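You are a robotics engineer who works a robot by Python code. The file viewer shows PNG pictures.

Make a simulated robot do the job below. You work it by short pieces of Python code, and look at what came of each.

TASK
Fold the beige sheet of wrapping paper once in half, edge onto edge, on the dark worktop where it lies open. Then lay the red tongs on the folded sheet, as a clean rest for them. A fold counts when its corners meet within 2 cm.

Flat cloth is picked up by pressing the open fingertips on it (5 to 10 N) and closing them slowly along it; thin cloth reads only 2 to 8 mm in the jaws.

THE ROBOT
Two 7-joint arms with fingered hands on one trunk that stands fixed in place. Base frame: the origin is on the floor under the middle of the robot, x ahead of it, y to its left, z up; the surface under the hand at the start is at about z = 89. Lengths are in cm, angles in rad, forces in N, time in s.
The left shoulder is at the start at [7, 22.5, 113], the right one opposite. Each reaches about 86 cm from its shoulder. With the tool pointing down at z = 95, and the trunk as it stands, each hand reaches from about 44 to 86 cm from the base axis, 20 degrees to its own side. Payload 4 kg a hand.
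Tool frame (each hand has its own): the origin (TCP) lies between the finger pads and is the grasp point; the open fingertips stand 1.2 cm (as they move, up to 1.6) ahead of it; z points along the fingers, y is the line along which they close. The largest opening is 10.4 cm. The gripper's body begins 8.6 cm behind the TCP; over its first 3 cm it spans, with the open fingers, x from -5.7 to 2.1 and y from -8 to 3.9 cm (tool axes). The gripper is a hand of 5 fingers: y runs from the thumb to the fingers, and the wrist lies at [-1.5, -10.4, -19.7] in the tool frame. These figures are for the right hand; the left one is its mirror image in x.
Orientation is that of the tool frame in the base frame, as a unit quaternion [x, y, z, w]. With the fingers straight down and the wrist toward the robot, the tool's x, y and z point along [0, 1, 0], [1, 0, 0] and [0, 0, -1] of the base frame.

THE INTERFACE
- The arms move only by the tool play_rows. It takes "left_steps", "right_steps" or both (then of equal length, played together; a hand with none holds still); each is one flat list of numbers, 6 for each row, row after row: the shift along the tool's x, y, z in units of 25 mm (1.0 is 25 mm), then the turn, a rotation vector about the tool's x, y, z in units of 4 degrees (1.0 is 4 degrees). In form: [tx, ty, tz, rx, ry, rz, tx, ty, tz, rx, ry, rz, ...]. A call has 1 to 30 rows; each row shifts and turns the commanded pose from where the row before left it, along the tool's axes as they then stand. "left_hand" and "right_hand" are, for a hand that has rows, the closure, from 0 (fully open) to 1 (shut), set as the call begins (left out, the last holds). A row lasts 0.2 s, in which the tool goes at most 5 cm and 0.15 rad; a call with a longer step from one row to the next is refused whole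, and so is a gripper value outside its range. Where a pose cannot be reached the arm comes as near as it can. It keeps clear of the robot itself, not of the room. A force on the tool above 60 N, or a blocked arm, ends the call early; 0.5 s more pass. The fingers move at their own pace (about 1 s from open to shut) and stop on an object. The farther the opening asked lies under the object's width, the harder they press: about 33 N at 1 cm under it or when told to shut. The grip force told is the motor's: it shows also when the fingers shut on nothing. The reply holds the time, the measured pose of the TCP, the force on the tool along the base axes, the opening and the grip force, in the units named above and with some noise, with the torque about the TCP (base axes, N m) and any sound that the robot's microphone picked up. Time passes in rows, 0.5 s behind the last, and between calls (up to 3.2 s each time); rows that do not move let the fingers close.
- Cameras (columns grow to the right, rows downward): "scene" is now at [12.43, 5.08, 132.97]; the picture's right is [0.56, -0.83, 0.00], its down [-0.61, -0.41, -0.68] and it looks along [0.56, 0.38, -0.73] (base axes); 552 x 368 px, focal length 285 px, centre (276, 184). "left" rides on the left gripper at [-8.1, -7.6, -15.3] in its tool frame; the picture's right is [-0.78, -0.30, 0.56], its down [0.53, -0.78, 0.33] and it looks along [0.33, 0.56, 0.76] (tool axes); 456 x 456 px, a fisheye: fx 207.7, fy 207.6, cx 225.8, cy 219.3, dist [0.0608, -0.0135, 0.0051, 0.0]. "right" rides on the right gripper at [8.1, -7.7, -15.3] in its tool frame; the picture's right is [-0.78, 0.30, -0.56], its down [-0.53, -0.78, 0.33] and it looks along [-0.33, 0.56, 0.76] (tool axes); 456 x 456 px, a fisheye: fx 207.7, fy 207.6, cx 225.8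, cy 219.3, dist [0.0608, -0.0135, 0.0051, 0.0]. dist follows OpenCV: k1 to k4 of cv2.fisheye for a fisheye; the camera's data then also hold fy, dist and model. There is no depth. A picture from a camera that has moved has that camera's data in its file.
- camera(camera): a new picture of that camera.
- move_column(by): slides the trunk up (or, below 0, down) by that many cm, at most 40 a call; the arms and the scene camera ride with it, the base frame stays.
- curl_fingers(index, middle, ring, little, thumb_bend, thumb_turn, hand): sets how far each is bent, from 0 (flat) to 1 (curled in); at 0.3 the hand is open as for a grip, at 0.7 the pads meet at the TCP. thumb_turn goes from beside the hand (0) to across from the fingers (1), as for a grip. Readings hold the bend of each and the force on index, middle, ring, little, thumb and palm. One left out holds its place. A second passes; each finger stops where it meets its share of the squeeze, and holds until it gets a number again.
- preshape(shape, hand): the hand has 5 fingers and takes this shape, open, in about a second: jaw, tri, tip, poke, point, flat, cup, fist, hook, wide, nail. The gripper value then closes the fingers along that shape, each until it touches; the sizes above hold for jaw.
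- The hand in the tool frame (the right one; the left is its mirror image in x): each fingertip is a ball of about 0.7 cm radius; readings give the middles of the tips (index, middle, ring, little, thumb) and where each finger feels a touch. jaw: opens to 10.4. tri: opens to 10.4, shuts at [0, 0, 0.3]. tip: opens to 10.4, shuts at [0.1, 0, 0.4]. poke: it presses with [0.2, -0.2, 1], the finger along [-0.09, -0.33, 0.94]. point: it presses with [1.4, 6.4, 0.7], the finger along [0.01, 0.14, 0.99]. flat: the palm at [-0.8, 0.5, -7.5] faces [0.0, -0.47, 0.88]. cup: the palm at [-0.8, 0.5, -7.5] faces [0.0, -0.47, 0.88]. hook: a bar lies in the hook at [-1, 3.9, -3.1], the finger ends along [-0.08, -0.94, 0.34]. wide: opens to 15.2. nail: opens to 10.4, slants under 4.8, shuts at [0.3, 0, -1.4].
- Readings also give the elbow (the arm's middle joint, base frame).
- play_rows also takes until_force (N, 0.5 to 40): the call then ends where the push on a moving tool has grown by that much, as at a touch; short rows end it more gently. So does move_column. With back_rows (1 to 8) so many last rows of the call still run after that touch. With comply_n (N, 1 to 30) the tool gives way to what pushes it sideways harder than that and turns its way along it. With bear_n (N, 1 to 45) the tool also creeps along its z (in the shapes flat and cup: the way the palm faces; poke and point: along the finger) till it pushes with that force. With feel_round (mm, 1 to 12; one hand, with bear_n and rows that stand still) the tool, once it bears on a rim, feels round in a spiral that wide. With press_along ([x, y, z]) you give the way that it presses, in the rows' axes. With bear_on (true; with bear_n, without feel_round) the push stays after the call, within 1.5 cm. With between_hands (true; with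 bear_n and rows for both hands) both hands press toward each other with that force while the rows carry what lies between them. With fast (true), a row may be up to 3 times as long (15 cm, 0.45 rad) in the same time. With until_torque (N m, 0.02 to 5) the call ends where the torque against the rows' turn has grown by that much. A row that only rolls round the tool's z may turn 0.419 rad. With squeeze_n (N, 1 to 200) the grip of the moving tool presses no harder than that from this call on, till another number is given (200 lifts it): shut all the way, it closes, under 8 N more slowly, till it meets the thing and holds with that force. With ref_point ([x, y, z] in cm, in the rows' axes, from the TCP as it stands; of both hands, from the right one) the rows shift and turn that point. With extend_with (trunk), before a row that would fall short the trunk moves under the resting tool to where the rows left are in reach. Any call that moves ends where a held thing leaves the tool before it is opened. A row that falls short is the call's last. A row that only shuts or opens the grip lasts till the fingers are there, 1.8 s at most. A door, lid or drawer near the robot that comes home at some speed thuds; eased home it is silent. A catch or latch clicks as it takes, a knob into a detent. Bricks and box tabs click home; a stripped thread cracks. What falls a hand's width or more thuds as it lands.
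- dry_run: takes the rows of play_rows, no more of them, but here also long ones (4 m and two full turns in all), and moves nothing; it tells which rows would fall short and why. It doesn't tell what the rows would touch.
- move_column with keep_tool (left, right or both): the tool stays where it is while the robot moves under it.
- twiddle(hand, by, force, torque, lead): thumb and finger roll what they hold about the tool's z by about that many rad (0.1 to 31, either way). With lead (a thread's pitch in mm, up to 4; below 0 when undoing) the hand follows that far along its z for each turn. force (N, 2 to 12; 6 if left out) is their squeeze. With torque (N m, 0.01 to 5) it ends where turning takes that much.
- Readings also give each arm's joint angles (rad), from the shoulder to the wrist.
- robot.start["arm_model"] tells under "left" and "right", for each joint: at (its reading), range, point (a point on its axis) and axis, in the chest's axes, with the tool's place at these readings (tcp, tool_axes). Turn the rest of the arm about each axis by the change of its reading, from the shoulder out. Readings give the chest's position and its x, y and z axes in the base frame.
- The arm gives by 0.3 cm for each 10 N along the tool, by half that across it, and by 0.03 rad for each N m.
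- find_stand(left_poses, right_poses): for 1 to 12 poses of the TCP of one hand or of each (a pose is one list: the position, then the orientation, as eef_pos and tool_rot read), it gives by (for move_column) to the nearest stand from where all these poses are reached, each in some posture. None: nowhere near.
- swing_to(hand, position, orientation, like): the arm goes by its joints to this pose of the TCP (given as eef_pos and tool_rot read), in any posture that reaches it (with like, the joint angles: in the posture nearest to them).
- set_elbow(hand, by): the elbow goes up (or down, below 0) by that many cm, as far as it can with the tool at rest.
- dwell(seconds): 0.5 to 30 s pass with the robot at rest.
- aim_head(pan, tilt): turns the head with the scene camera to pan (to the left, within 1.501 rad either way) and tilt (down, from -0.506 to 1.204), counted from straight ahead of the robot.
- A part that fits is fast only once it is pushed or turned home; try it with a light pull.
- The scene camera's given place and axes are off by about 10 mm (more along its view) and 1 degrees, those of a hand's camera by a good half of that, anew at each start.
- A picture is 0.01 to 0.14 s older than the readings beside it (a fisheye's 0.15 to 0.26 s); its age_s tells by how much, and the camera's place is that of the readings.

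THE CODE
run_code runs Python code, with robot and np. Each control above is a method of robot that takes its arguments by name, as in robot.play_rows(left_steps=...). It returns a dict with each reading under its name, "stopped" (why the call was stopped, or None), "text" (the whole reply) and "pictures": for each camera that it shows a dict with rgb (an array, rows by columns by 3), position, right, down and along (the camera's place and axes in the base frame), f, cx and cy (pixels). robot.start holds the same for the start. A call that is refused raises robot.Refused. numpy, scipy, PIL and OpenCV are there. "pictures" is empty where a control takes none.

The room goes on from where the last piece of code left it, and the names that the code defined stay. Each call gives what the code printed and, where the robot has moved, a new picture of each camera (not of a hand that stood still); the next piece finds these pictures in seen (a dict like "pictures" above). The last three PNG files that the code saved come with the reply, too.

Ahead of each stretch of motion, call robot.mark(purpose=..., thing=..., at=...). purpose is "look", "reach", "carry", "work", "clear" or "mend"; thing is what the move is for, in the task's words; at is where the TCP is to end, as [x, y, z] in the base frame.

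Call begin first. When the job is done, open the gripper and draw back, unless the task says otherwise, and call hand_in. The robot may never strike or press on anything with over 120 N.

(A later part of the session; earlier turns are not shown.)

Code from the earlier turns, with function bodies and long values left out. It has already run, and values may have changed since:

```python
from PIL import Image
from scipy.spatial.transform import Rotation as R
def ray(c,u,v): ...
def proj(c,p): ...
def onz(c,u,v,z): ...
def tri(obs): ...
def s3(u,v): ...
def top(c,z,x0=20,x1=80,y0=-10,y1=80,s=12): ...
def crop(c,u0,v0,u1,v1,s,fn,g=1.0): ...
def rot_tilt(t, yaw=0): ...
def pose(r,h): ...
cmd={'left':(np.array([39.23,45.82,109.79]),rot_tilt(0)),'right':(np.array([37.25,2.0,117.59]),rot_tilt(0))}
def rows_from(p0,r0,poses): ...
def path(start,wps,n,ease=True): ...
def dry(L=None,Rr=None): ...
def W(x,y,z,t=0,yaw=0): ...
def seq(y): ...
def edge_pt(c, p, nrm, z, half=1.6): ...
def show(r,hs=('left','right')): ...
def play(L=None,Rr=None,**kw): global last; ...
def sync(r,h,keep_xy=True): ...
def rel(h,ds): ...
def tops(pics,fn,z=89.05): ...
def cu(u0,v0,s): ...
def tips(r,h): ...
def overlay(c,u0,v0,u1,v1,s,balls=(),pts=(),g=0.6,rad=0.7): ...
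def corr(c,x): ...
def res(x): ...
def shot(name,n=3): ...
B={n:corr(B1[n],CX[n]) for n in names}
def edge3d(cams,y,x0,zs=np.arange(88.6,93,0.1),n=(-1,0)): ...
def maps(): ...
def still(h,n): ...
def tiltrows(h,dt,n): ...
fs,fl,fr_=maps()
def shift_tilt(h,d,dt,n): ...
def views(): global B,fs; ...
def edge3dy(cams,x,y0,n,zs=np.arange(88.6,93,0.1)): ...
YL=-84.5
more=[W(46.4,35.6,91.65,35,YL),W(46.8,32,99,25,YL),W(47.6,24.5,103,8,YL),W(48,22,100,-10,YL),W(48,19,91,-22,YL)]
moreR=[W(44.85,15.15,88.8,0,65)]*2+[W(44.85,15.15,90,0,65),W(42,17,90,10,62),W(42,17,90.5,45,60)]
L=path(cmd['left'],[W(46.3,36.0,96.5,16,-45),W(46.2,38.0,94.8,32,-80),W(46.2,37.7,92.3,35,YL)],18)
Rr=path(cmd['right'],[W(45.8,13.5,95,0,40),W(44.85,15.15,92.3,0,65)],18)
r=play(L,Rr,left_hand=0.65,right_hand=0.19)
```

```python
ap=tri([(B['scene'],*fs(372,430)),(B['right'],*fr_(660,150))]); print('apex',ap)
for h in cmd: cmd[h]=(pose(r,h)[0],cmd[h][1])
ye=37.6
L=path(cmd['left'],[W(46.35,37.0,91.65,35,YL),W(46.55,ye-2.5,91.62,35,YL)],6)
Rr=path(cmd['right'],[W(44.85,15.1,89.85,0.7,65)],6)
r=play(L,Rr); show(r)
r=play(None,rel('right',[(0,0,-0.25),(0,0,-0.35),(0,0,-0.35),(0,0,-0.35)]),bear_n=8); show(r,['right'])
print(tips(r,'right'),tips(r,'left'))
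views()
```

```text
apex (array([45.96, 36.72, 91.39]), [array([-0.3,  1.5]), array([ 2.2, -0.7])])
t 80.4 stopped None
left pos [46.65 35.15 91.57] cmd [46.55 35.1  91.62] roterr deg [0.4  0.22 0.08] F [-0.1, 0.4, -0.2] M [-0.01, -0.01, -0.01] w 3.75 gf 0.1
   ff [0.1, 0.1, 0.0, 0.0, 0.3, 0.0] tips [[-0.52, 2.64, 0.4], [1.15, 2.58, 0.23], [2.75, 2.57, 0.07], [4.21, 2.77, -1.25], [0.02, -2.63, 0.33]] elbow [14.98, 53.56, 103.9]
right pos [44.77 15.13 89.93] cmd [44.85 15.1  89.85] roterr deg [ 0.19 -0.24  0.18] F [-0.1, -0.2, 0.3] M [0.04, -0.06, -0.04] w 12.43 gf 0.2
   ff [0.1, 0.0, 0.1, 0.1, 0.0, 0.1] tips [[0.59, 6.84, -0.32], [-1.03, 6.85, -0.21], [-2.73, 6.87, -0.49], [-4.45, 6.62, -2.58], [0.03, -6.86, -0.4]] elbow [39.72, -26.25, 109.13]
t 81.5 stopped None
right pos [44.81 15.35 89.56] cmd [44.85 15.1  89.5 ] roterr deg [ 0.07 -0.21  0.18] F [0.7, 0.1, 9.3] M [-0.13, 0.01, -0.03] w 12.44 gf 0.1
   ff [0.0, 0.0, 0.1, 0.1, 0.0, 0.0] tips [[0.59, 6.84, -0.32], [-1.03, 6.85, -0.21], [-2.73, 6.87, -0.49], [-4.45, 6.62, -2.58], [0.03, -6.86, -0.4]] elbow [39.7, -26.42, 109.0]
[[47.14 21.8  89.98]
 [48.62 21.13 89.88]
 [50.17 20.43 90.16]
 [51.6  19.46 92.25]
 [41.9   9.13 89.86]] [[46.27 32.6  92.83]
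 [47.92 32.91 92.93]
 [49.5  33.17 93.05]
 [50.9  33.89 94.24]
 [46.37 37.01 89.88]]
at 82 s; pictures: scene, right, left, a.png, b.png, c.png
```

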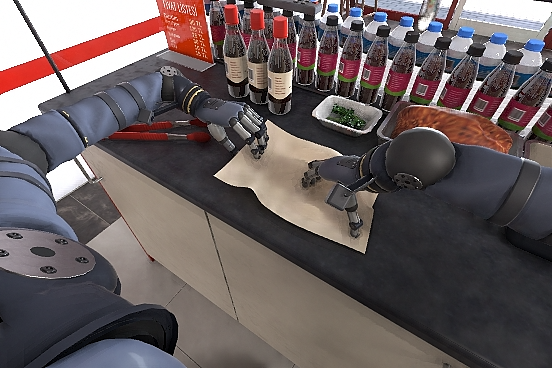

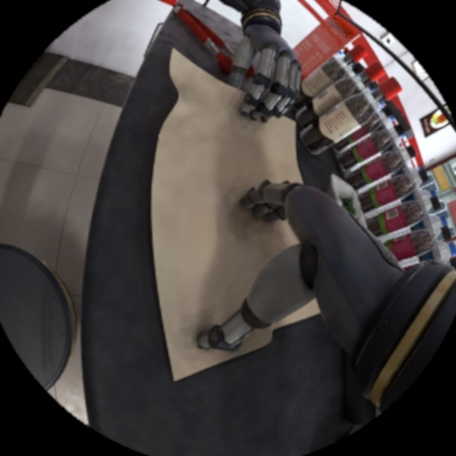

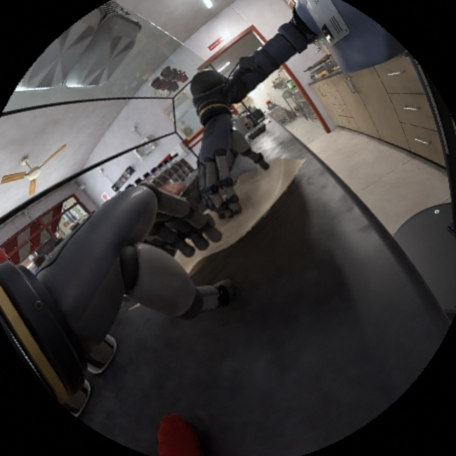

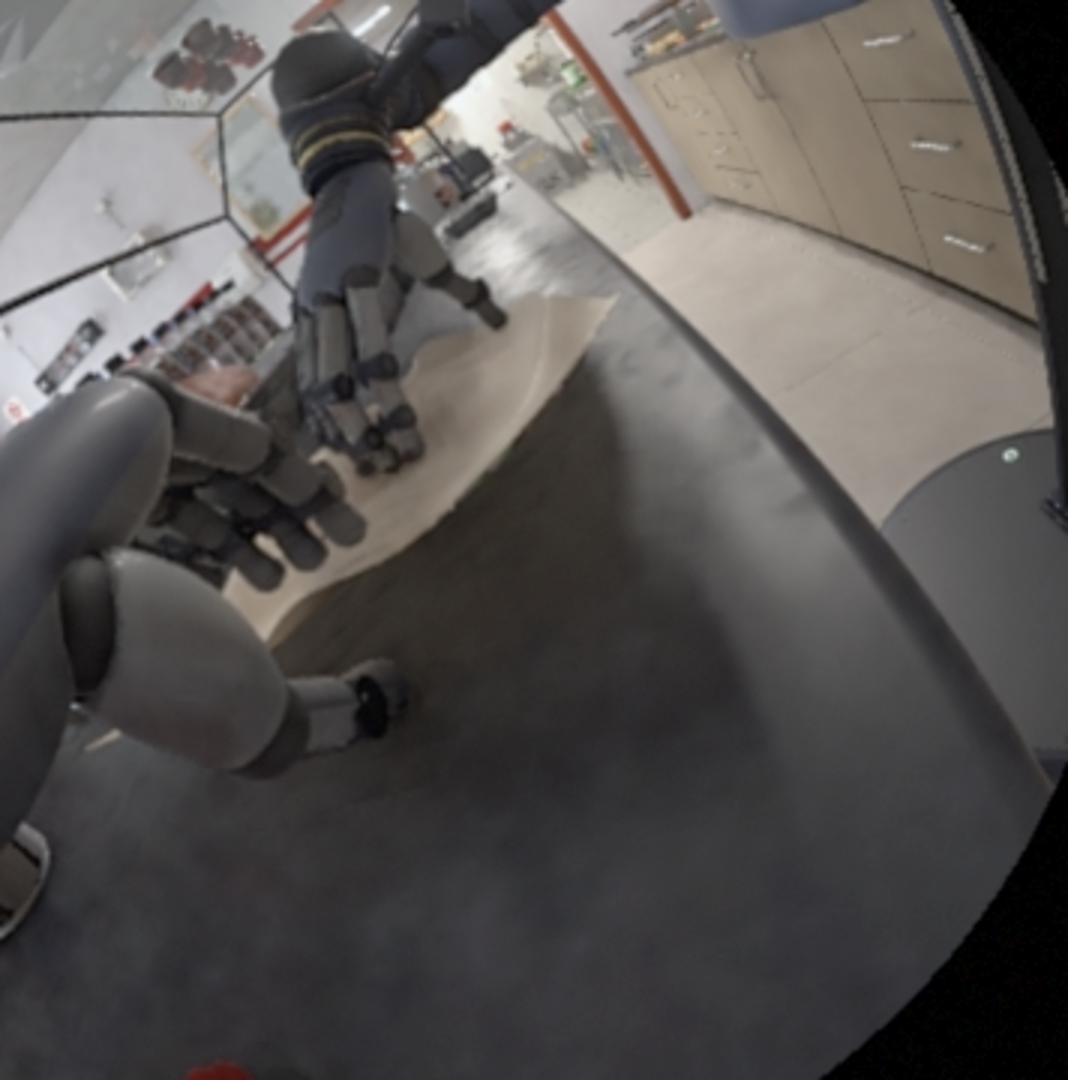

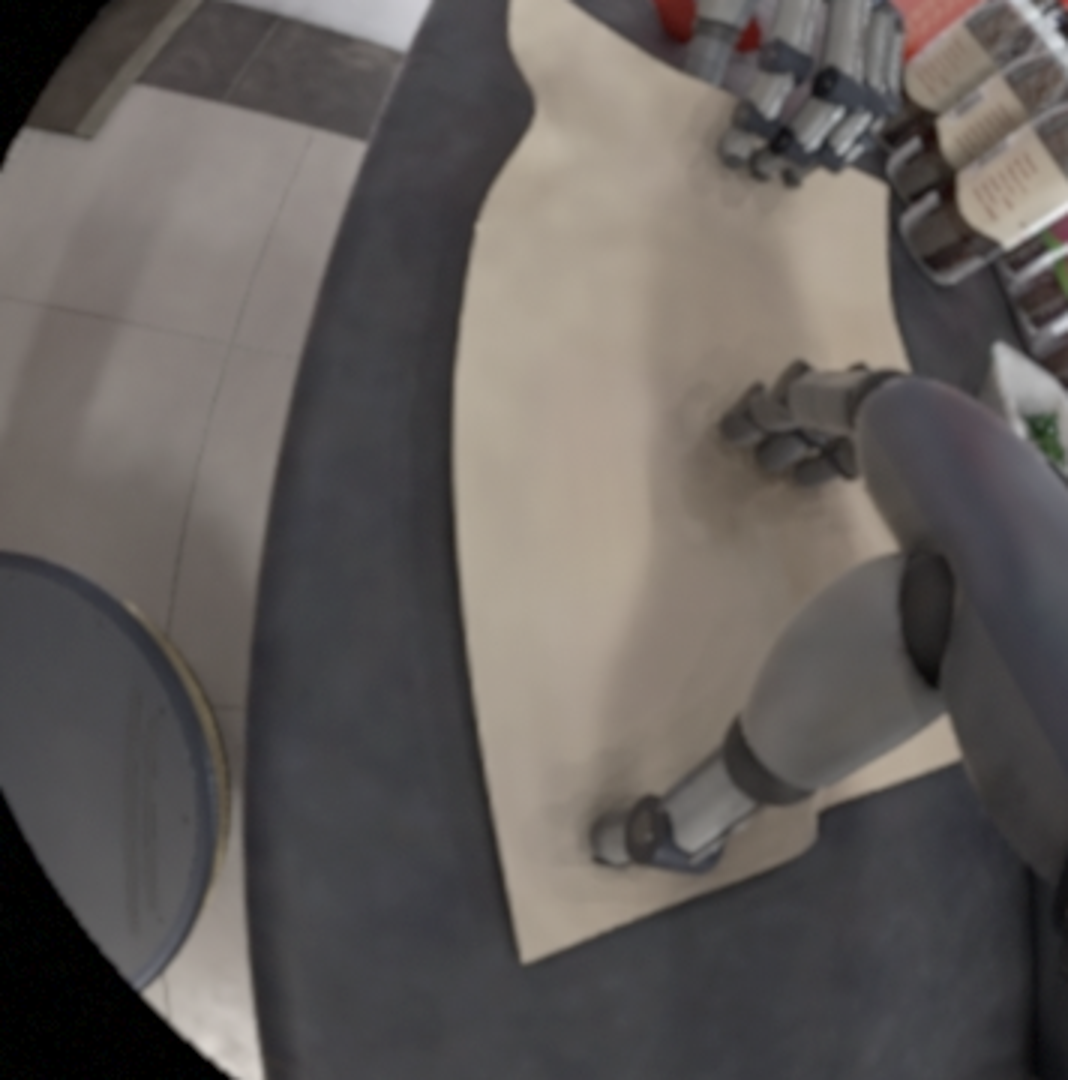

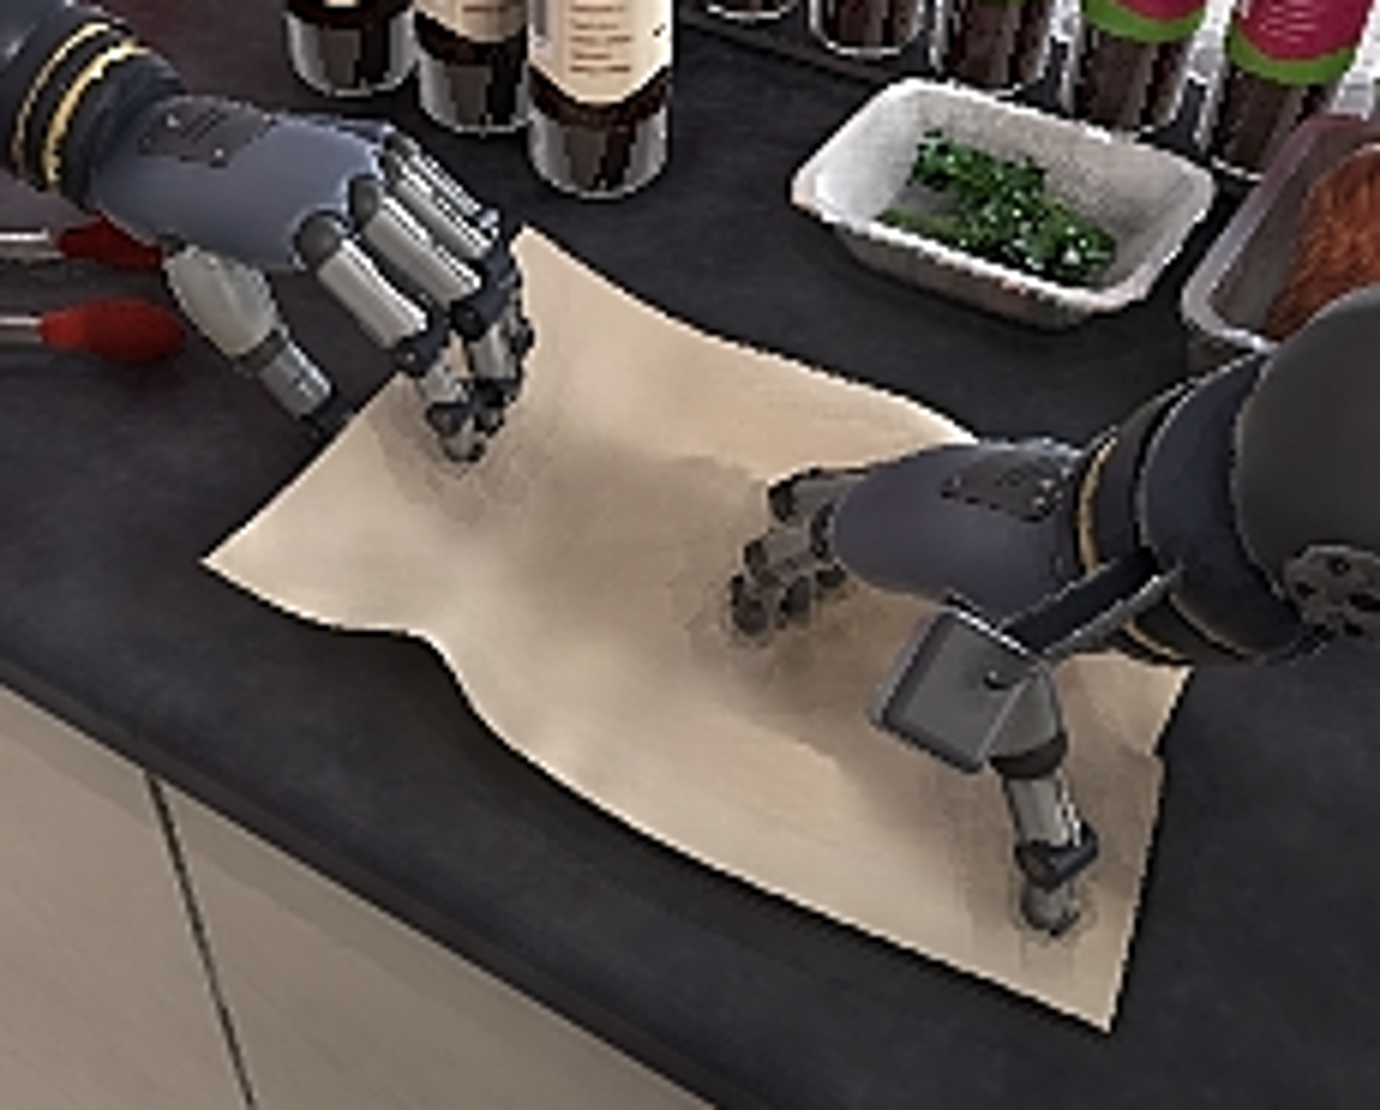

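```python
NL=tri([(B['scene'],*fs(201,561)),(B['left'],*fl(620,294))]); print('NL',NL)
NR=tri([(B['scene'],*fs(1112,1033)),(B['right'],*fr_(524,965))]); print('NR',NR)
FL=tri([(B['scene'],*fs(526,226)),(B['right'],*fr_(888,183))]); print('FL',FL)
print('step',tri([(B['scene'],*fs(1165,762)),(B['right'],*fr_(815,845))]))
# left edge points seen by scene; find height by the left camera's silhouette
Ls=[fs(*p) for p in [(300,468),(345,425),(385,385)]]
pts=[[onz(B['scene'],*uv,z) for z in (91,92,93)] for uv in Ls]
print(np.array(pts))
Image.fromarray(overlay(B['left'],150,190,290,320,8,list(tips(r,'left')),pts=[p for q in pts for p in q],g=0.6)).save('a.png')
Image.fromarray(top(B['right'],89.2,30,64,0,50,16)).save('b.png')
```

```text
NL (array([35.73, 34.79, 94.91]), [array([ 0.3, -0.4]), array([ 1.4, -0. ])])
NR (array([39.34,  5.79, 89.44]), [array([ 0.4, -0.2]), array([-0.7, -0.6])])
FL (array([57.64, 37.99, 93.23]), [array([ 0.3, -0.3]), array([-0.6, -0.1])])
step (array([47.45,  7.84, 91.38]), [array([ 0.1, -0.1]), array([-0.3, -0.1])])
[[[43.57 38.13 91.  ]
  [42.79 37.32 92.  ]
  [42.01 36.51 93.  ]]

 [[46.26 38.26 91.  ]
  [45.41 37.44 92.  ]
  [44.56 36.63 93.  ]]

 [[48.85 38.43 91.  ]
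  [47.94 37.62 92.  ]
  [47.02 36.8  93.  ]]]
at 82 s; pictures: a.png, b.png
```

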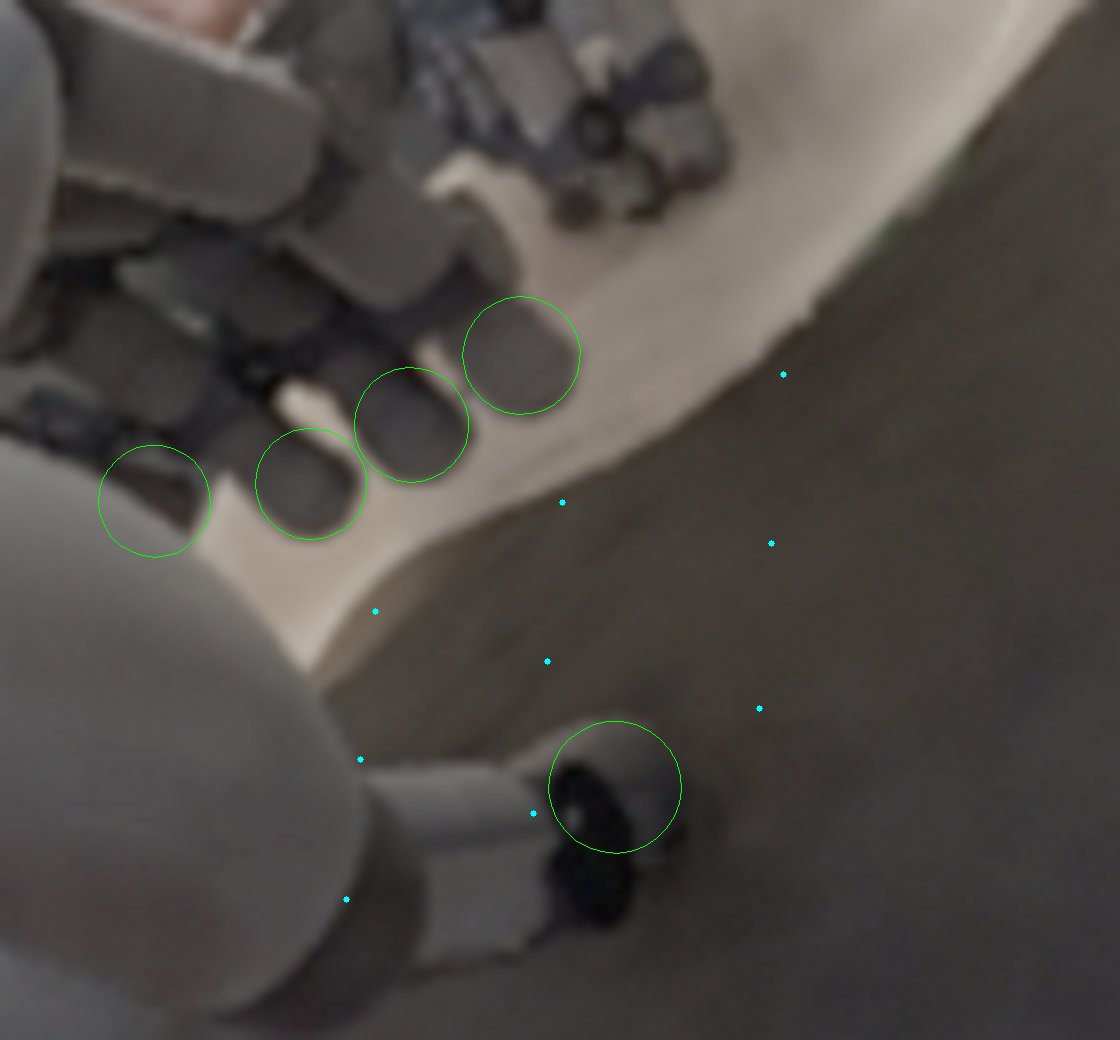

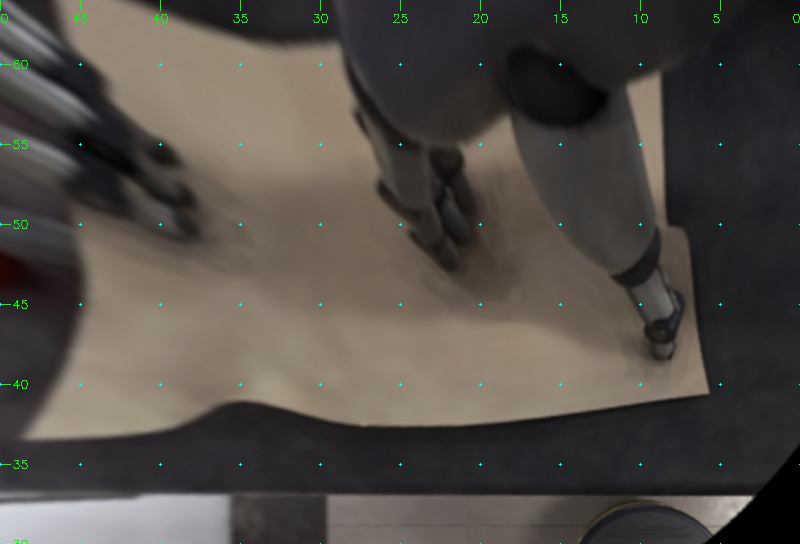

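```python
cmd['left']=(pose(r,'left')[0],cmd['left'][1])
YL=-82.5
robot.mark(purpose='work',thing='beige sheet of wrapping paper',at=[46.8,34.8,93.3])
L=[W(46.7,34.95,92.4,35,-84),W(46.75,34.8,93.1,35,-83),W(46.8,34.75,93.3,35,YL)]+[W(46.8,34.75,93.3,35,YL)]*3
r=play(L,None,left_hand=1.0,squeeze_n=6); show(r)
views()
Image.fromarray(overlay(B['left'],150,190,290,320,8,list(tips(r,'left')),g=0.6)).save('a.png')
```

```text
t 83.3 stopped None
left pos [46.72 34.79 93.26] cmd [46.8  34.75 93.3 ] roterr deg [ 0.23  0.18 -0.1 ] F [-0.6, 0.5, 0.0] M [0.0, 0.01, -0.03] w 0.01 gf 0.0
   ff [0.0, 0.0, 0.0, 0.0, 0.0, 0.0] tips [[-0.64, 0.31, 0.5], [1.12, 0.65, 0.39], [2.72, 0.02, -0.01], [4.3, 0.31, -1.2], [-0.05, -0.84, 0.42]] elbow [14.74, 53.73, 104.57]
right pos [44.84 15.32 89.56] cmd [44.85 15.1  89.5 ] roterr deg [ 0.16 -0.35  0.4 ] F [1.1, -1.1, 7.8] M [-0.13, 0.01, 0.05] w 12.45 gf 0.0
   ff [0.1, 0.0, 0.0, 0.0, 0.0, 0.0] tips [[0.59, 6.84, -0.32], [-1.03, 6.85, -0.21], [-2.73, 6.87, -0.49], [-4.45, 6.62, -2.58], [0.09, -6.91, -0.41]] elbow [39.7, -26.42, 109.0]
at 84 s; pictures: scene, left, b.png, c.png, a.png
```

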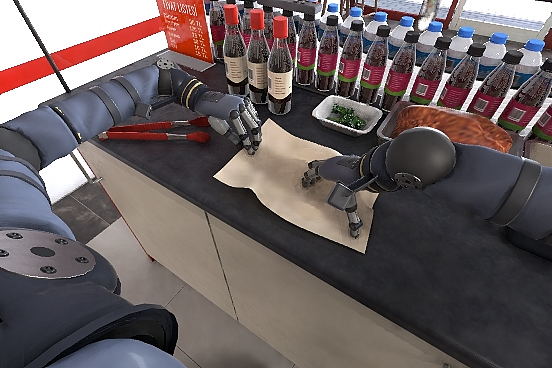

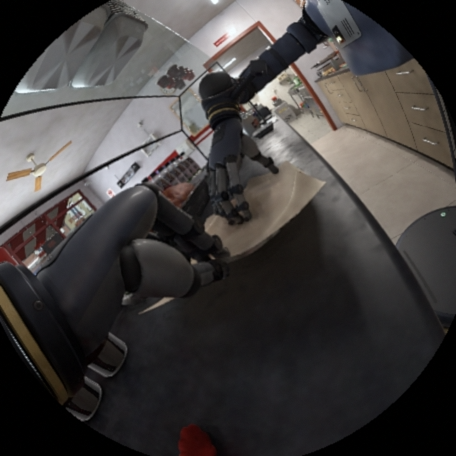

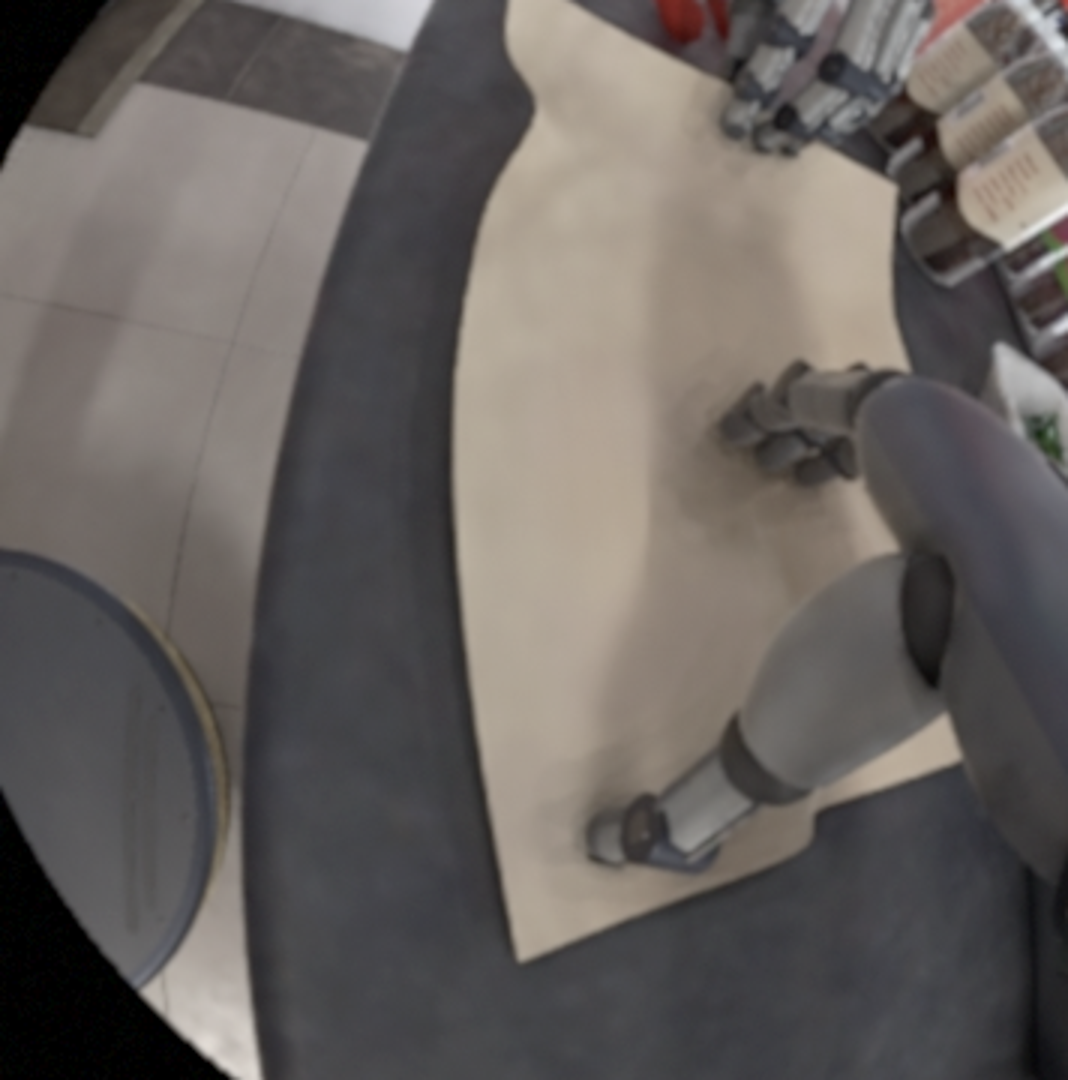

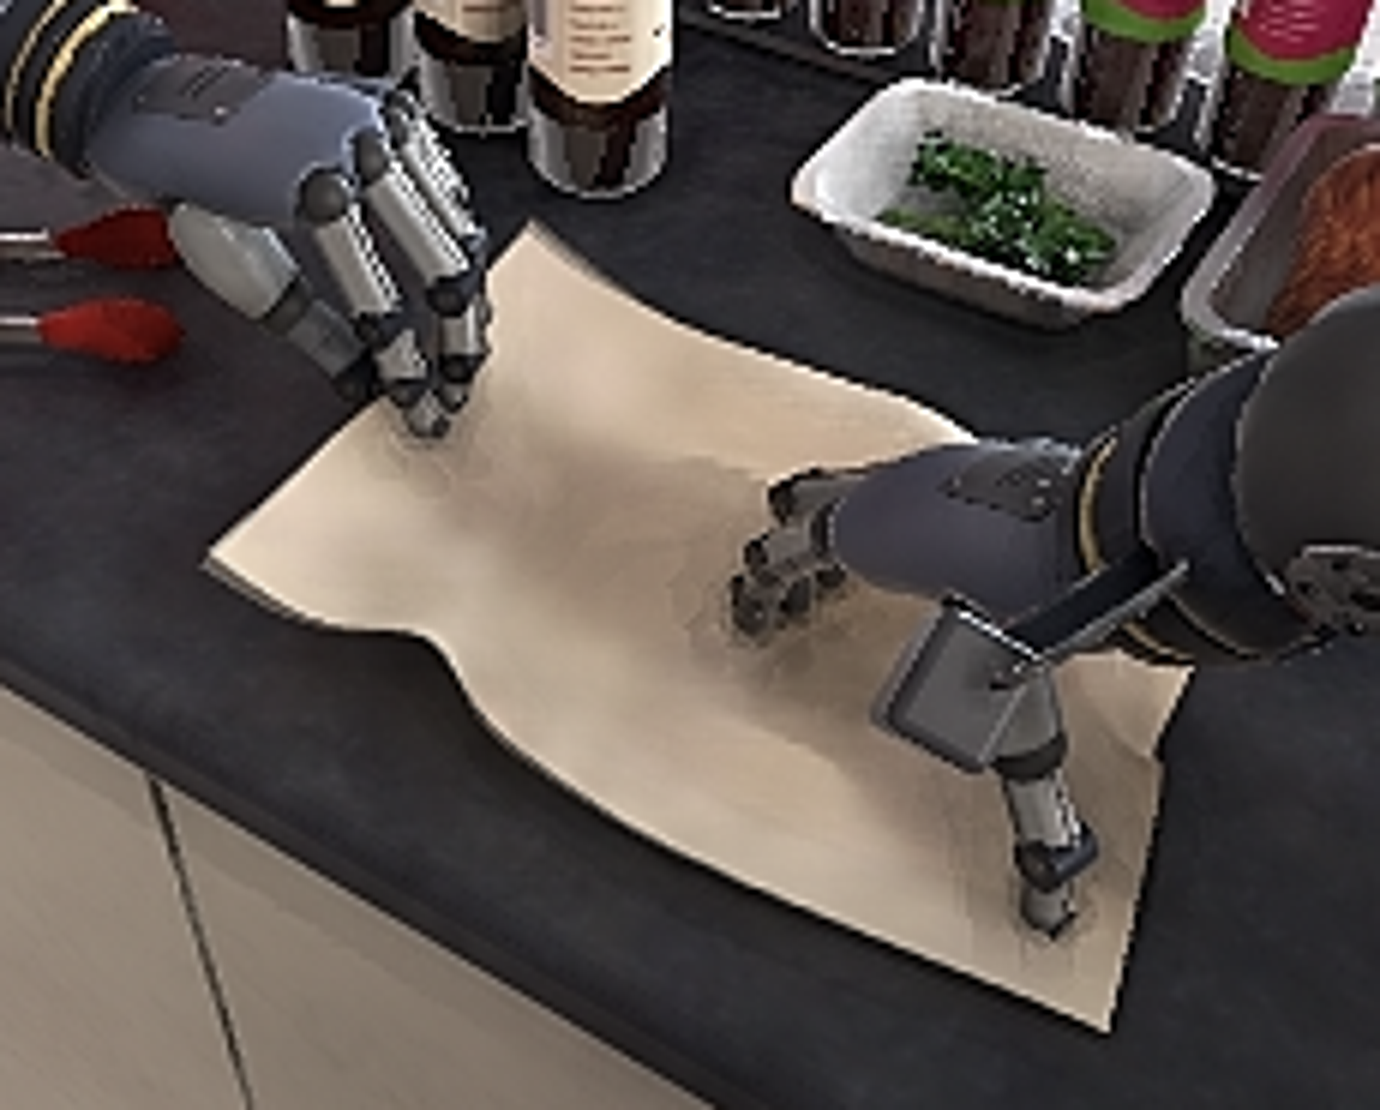

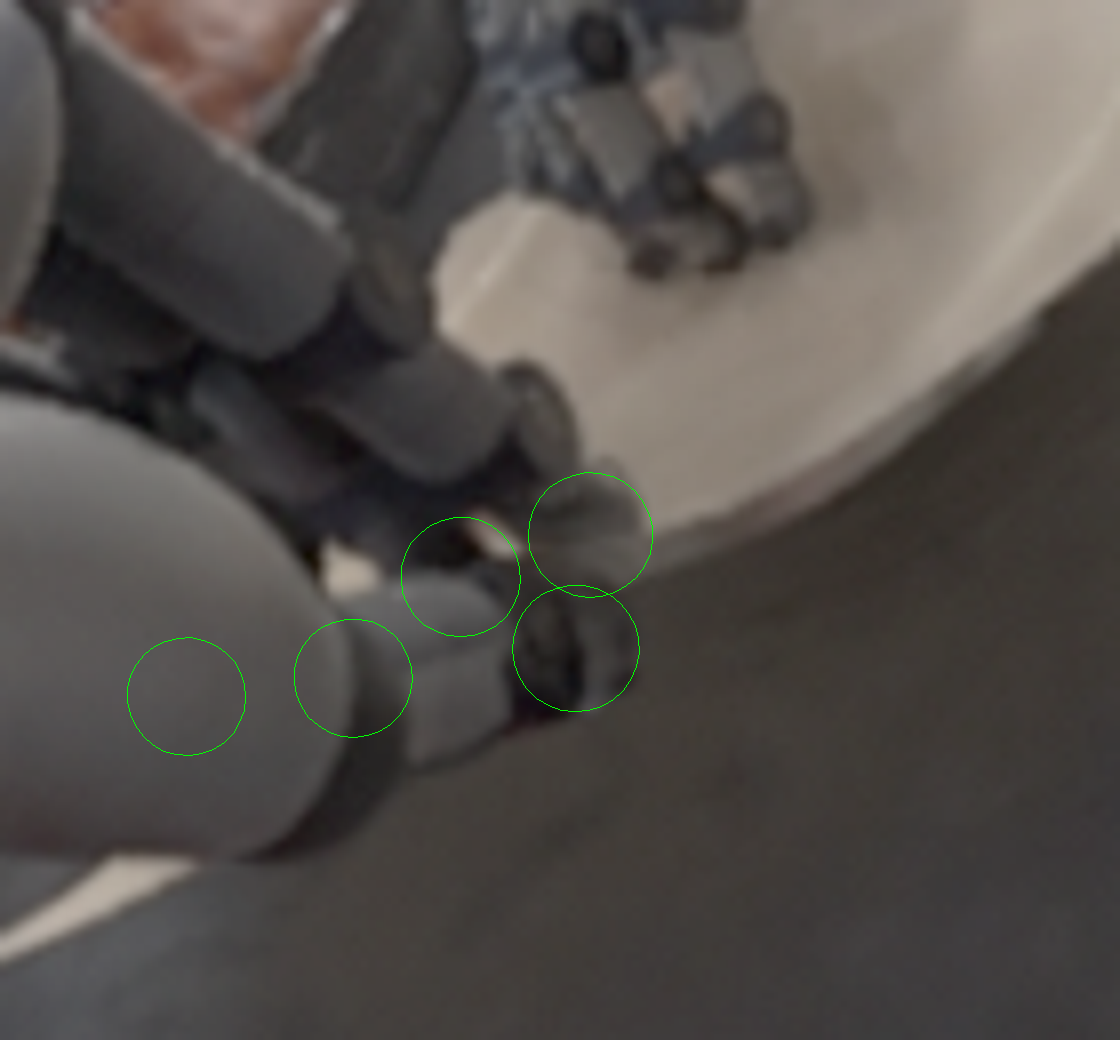

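```python
cmd['left']=(pose(r,'left')[0],cmd['left'][1])
d_=np.array([0.13,-0.9915,0]); H=np.array([48.35,22.4,89.4])
def arc(a,Rad,t,H=H): 
    a=np.radians(a); return (H-Rad*np.cos(a)*d_+Rad*np.sin(a)*np.array([0,0,1.]),rot_tilt(t,YL))
L=path(cmd['left'],[arc(35,12.9,33),arc(52,12.7,26),arc(70,12.5,15),arc(85,12.3,5)],14)
robot.mark(purpose='work',thing='beige sheet of wrapping paper',at=[float(v) for v in L[-1][0]])
d=dry(L,None); print(d.split('fingertips')[0])
if d.startswith('every'):
    r=play(L,None,left_hand=1.0,squeeze_n=10); show(r)
    views()
```

```text
every row is in reach
left 
t 87.6 stopped None
left pos [ 48.22  23.36 101.82] cmd [ 48.21  23.46 101.65] roterr deg [-0.3   0.21  0.29] F [-0.7, 0.1, -0.5] M [0.0, 0.02, -0.01] w 0.01 gf 10.1
   ff [0.1, 0.0, 0.0, 0.0, 0.0, 0.0] tips [[-0.57, 0.29, 0.44], [1.17, 0.38, 0.49], [2.72, 0.02, -0.01], [4.32, 0.16, -1.19], [-0.01, -0.52, 0.38]] elbow [24.26, 50.45, 106.98]
right pos [44.8  15.34 89.59] cmd [44.85 15.1  89.5 ] roterr deg [ 0.27 -0.38  0.29] F [0.5, -0.8, 7.9] M [-0.11, -0.01, 0.0] w 12.46 gf 0.1
   ff [0.1, 0.0, 0.0, 0.0, 0.1, 0.0] tips [[0.59, 6.84, -0.32], [-1.03, 6.85, -0.21], [-2.87, 6.93, -0.56], [-4.45, 6.62, -2.58], [0.05, -6.99, -0.41]] elbow [39.57, -26.17, 108.76]
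at 88 s; pictures: scene, left, a.png, b.png, c.png
```

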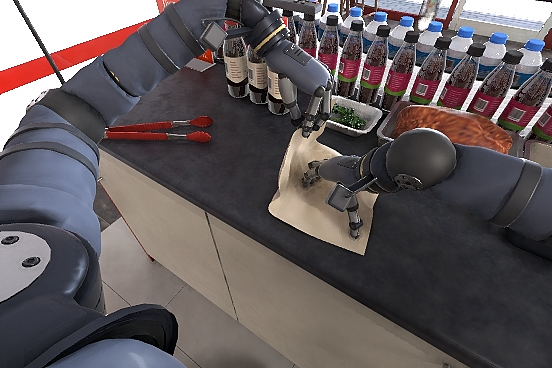

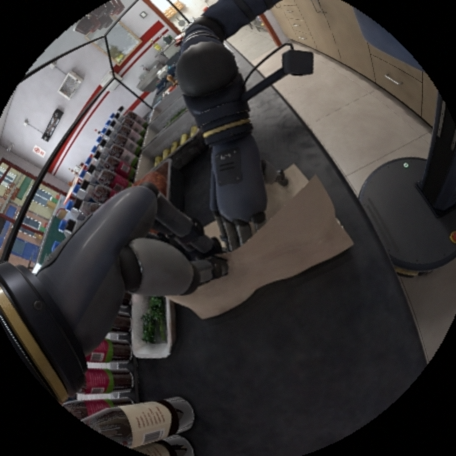

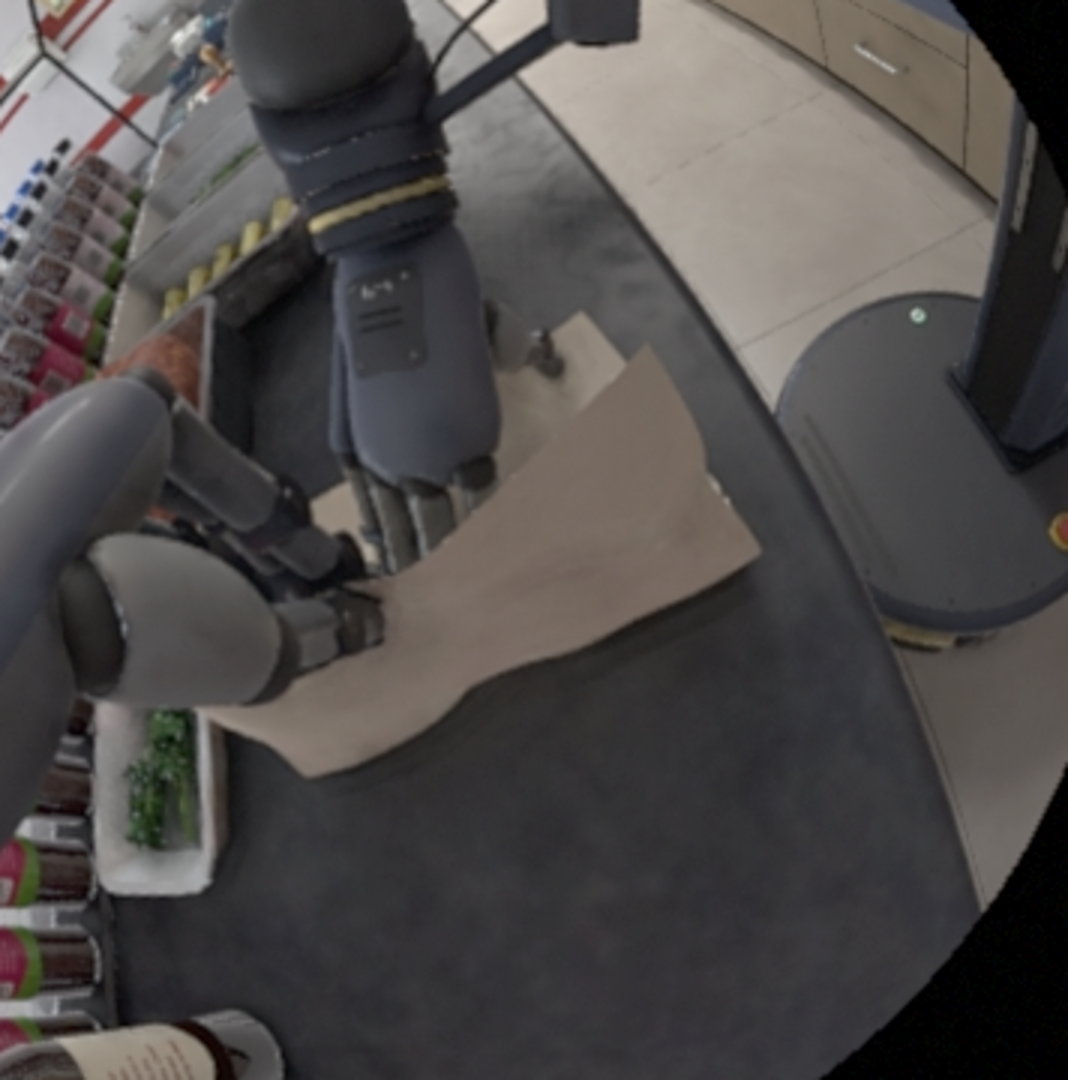

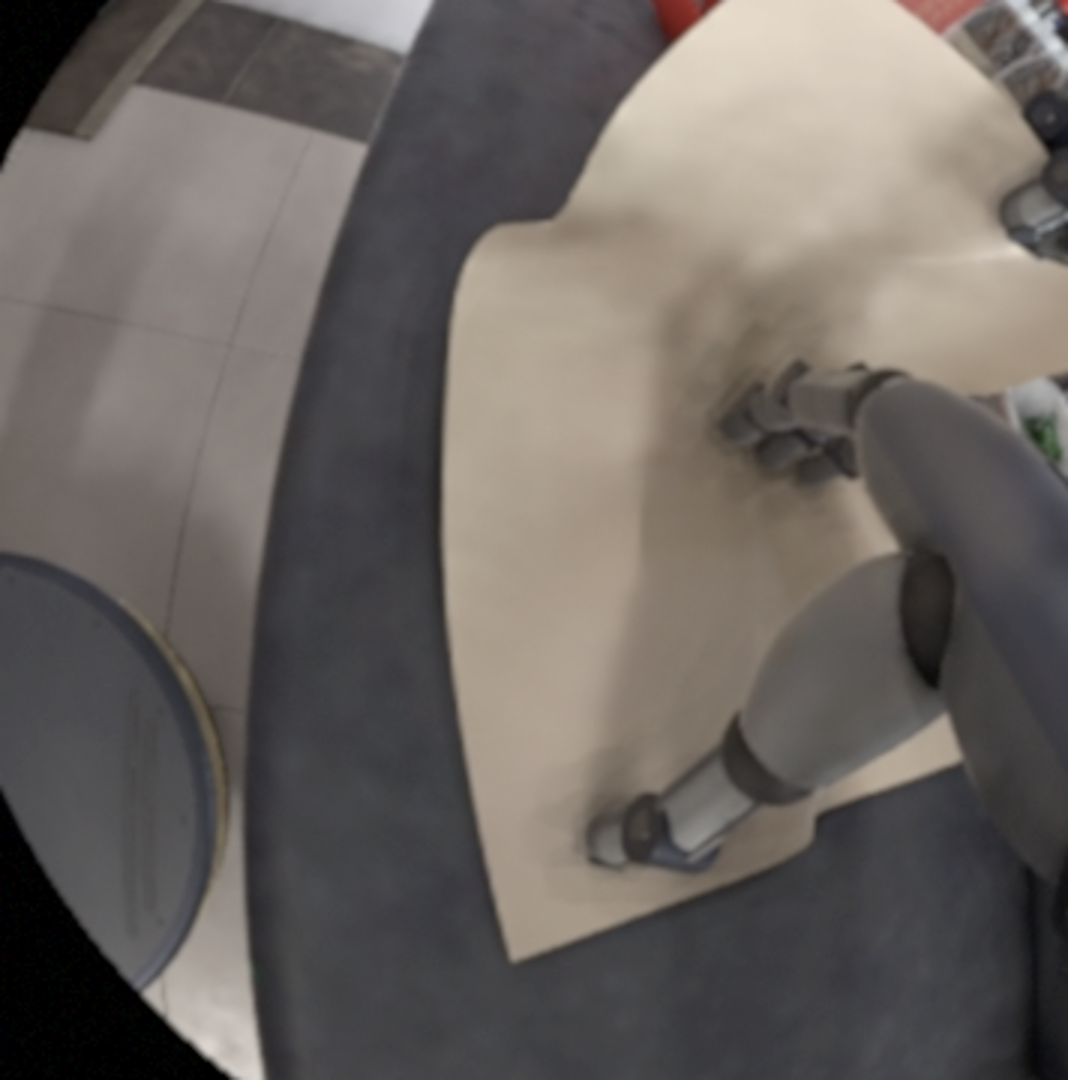

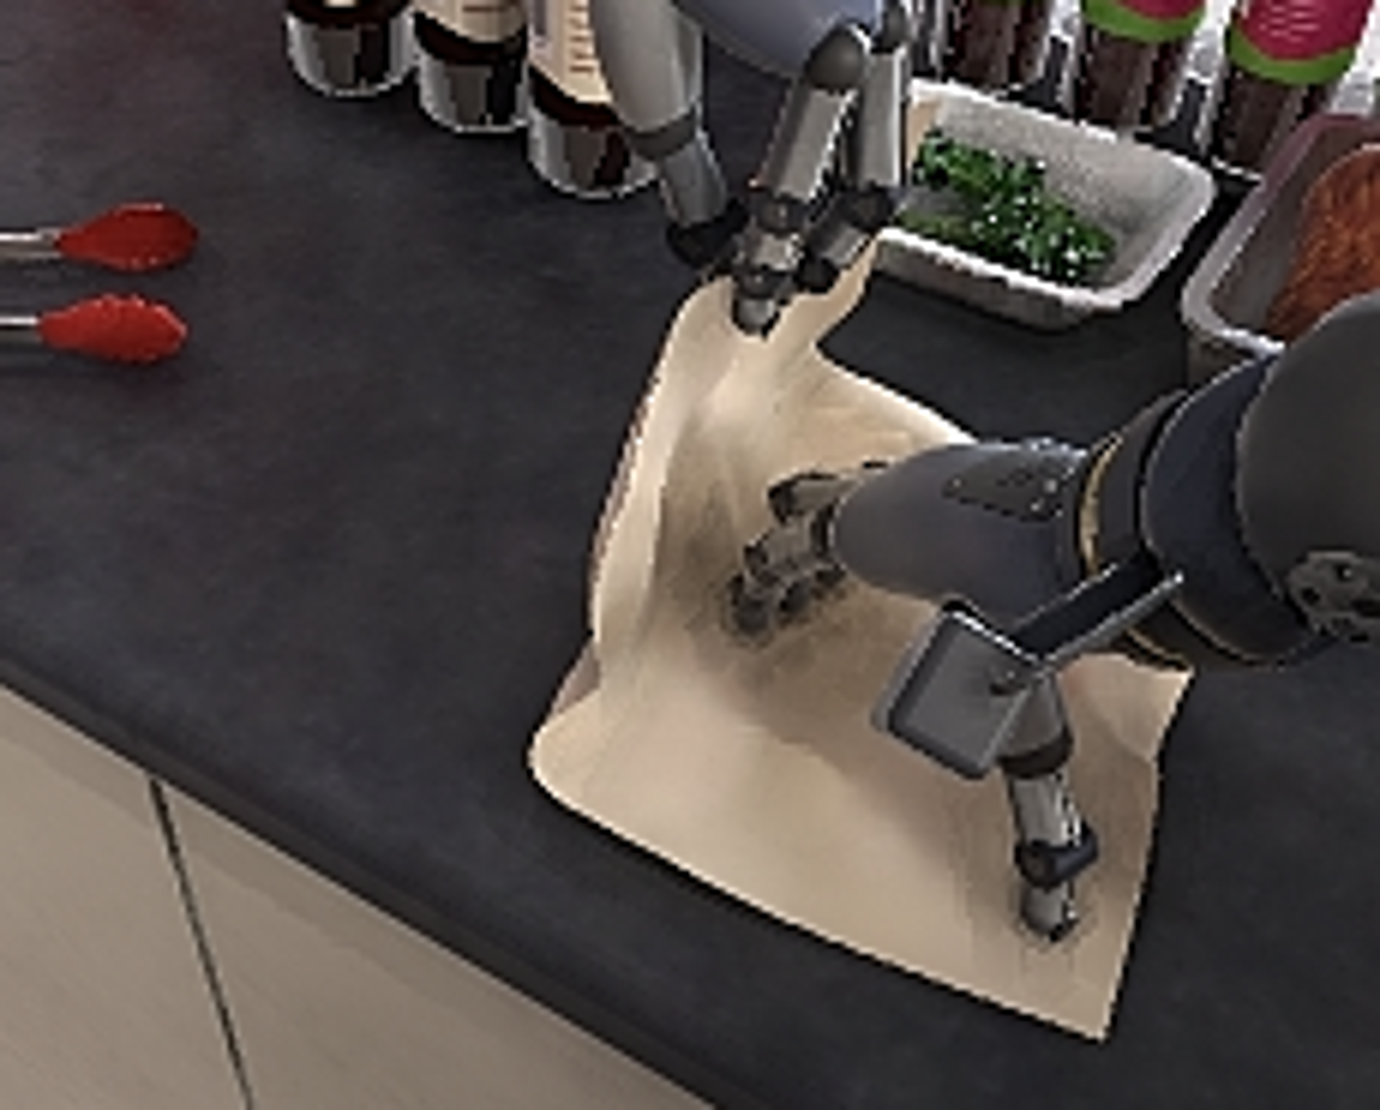

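```python
def WL(x,y,z,t=0,yaw=0,lean=0):
    return (np.array([x,y,z],float),R.from_euler('z',yaw,degrees=True)*R.from_euler('x',lean,degrees=True)*rot_tilt(t))
cmd['right']=(pose(r,'right')[0]-[0,0,0.25],cmd['right'][1])
Rr=path(cmd['right'],[WL(44.8,14.2,92,0,63),WL(46,8,96,0,40,12),WL(49.5,1,97,0,8,30)],14)
chk=[WL(50,2,90,0,8,30),WL(49,10,90,0,5,30),WL(48.5,17,90,0,3,30)]
print(dry(None,Rr+chk).split('fingertips')[0])
robot.mark(purpose='reach',thing='beige sheet of wrapping paper',at=[49.5,3,90])
if dry(None,Rr).startswith('every'):
    r=play(None,Rr); 
    r=robot.curl_fingers(middle=1.0,ring=1.0,little=1.0,hand='right'); show(r)
    print(tips(r,'right'))
    FOC=np.array([47,16,92.]); views()
```

```text
every row is in reach
right 
t 92.5 stopped None
left pos [ 48.22  23.38 101.81] cmd [ 48.21  23.46 101.65] roterr deg [ 0.3  -0.1   0.31] F [0.3, 0.1, 0.4] M [-0.02, 0.02, -0.02] w 0.01 gf 10.4
   ff [0.0, 0.0, 0.0, 0.0, 0.0, 0.1] tips [[-0.57, 0.29, 0.44], [1.1, 0.4, 0.49], [2.72, 0.02, -0.01], [4.32, 0.16, -1.19], [-0.01, -0.52, 0.38]] elbow [24.26, 50.45, 106.98]
right pos [49.62  0.71 96.63] cmd [49.5  1.  97. ] roterr deg [ 0.27 -0.06  0.46] F [0.9, 0.2, 0.5] M [0.0, 0.01, -0.01] w 12.2 gf 0.1
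   ff [0.1, 0.0, 0.0, 0.0, 0.0, 0.1] tips [[0.59, 6.84, -0.32], [-1.05, 4.64, 0.2], [-3.35, 4.64, -0.01], [-5.11, 4.8, -1.5], [0.03, -6.92, -0.39]] elbow [33.74, -41.81, 107.97]
[[56.33  2.06 97.22]
 [54.33  0.6  95.94]
 [54.64 -1.47 94.96]
 [55.13 -3.7  95.36]
 [42.8  -0.48 96.97]]
at 92 s; pictures: scene, right, a.png, b.png, c.png
```

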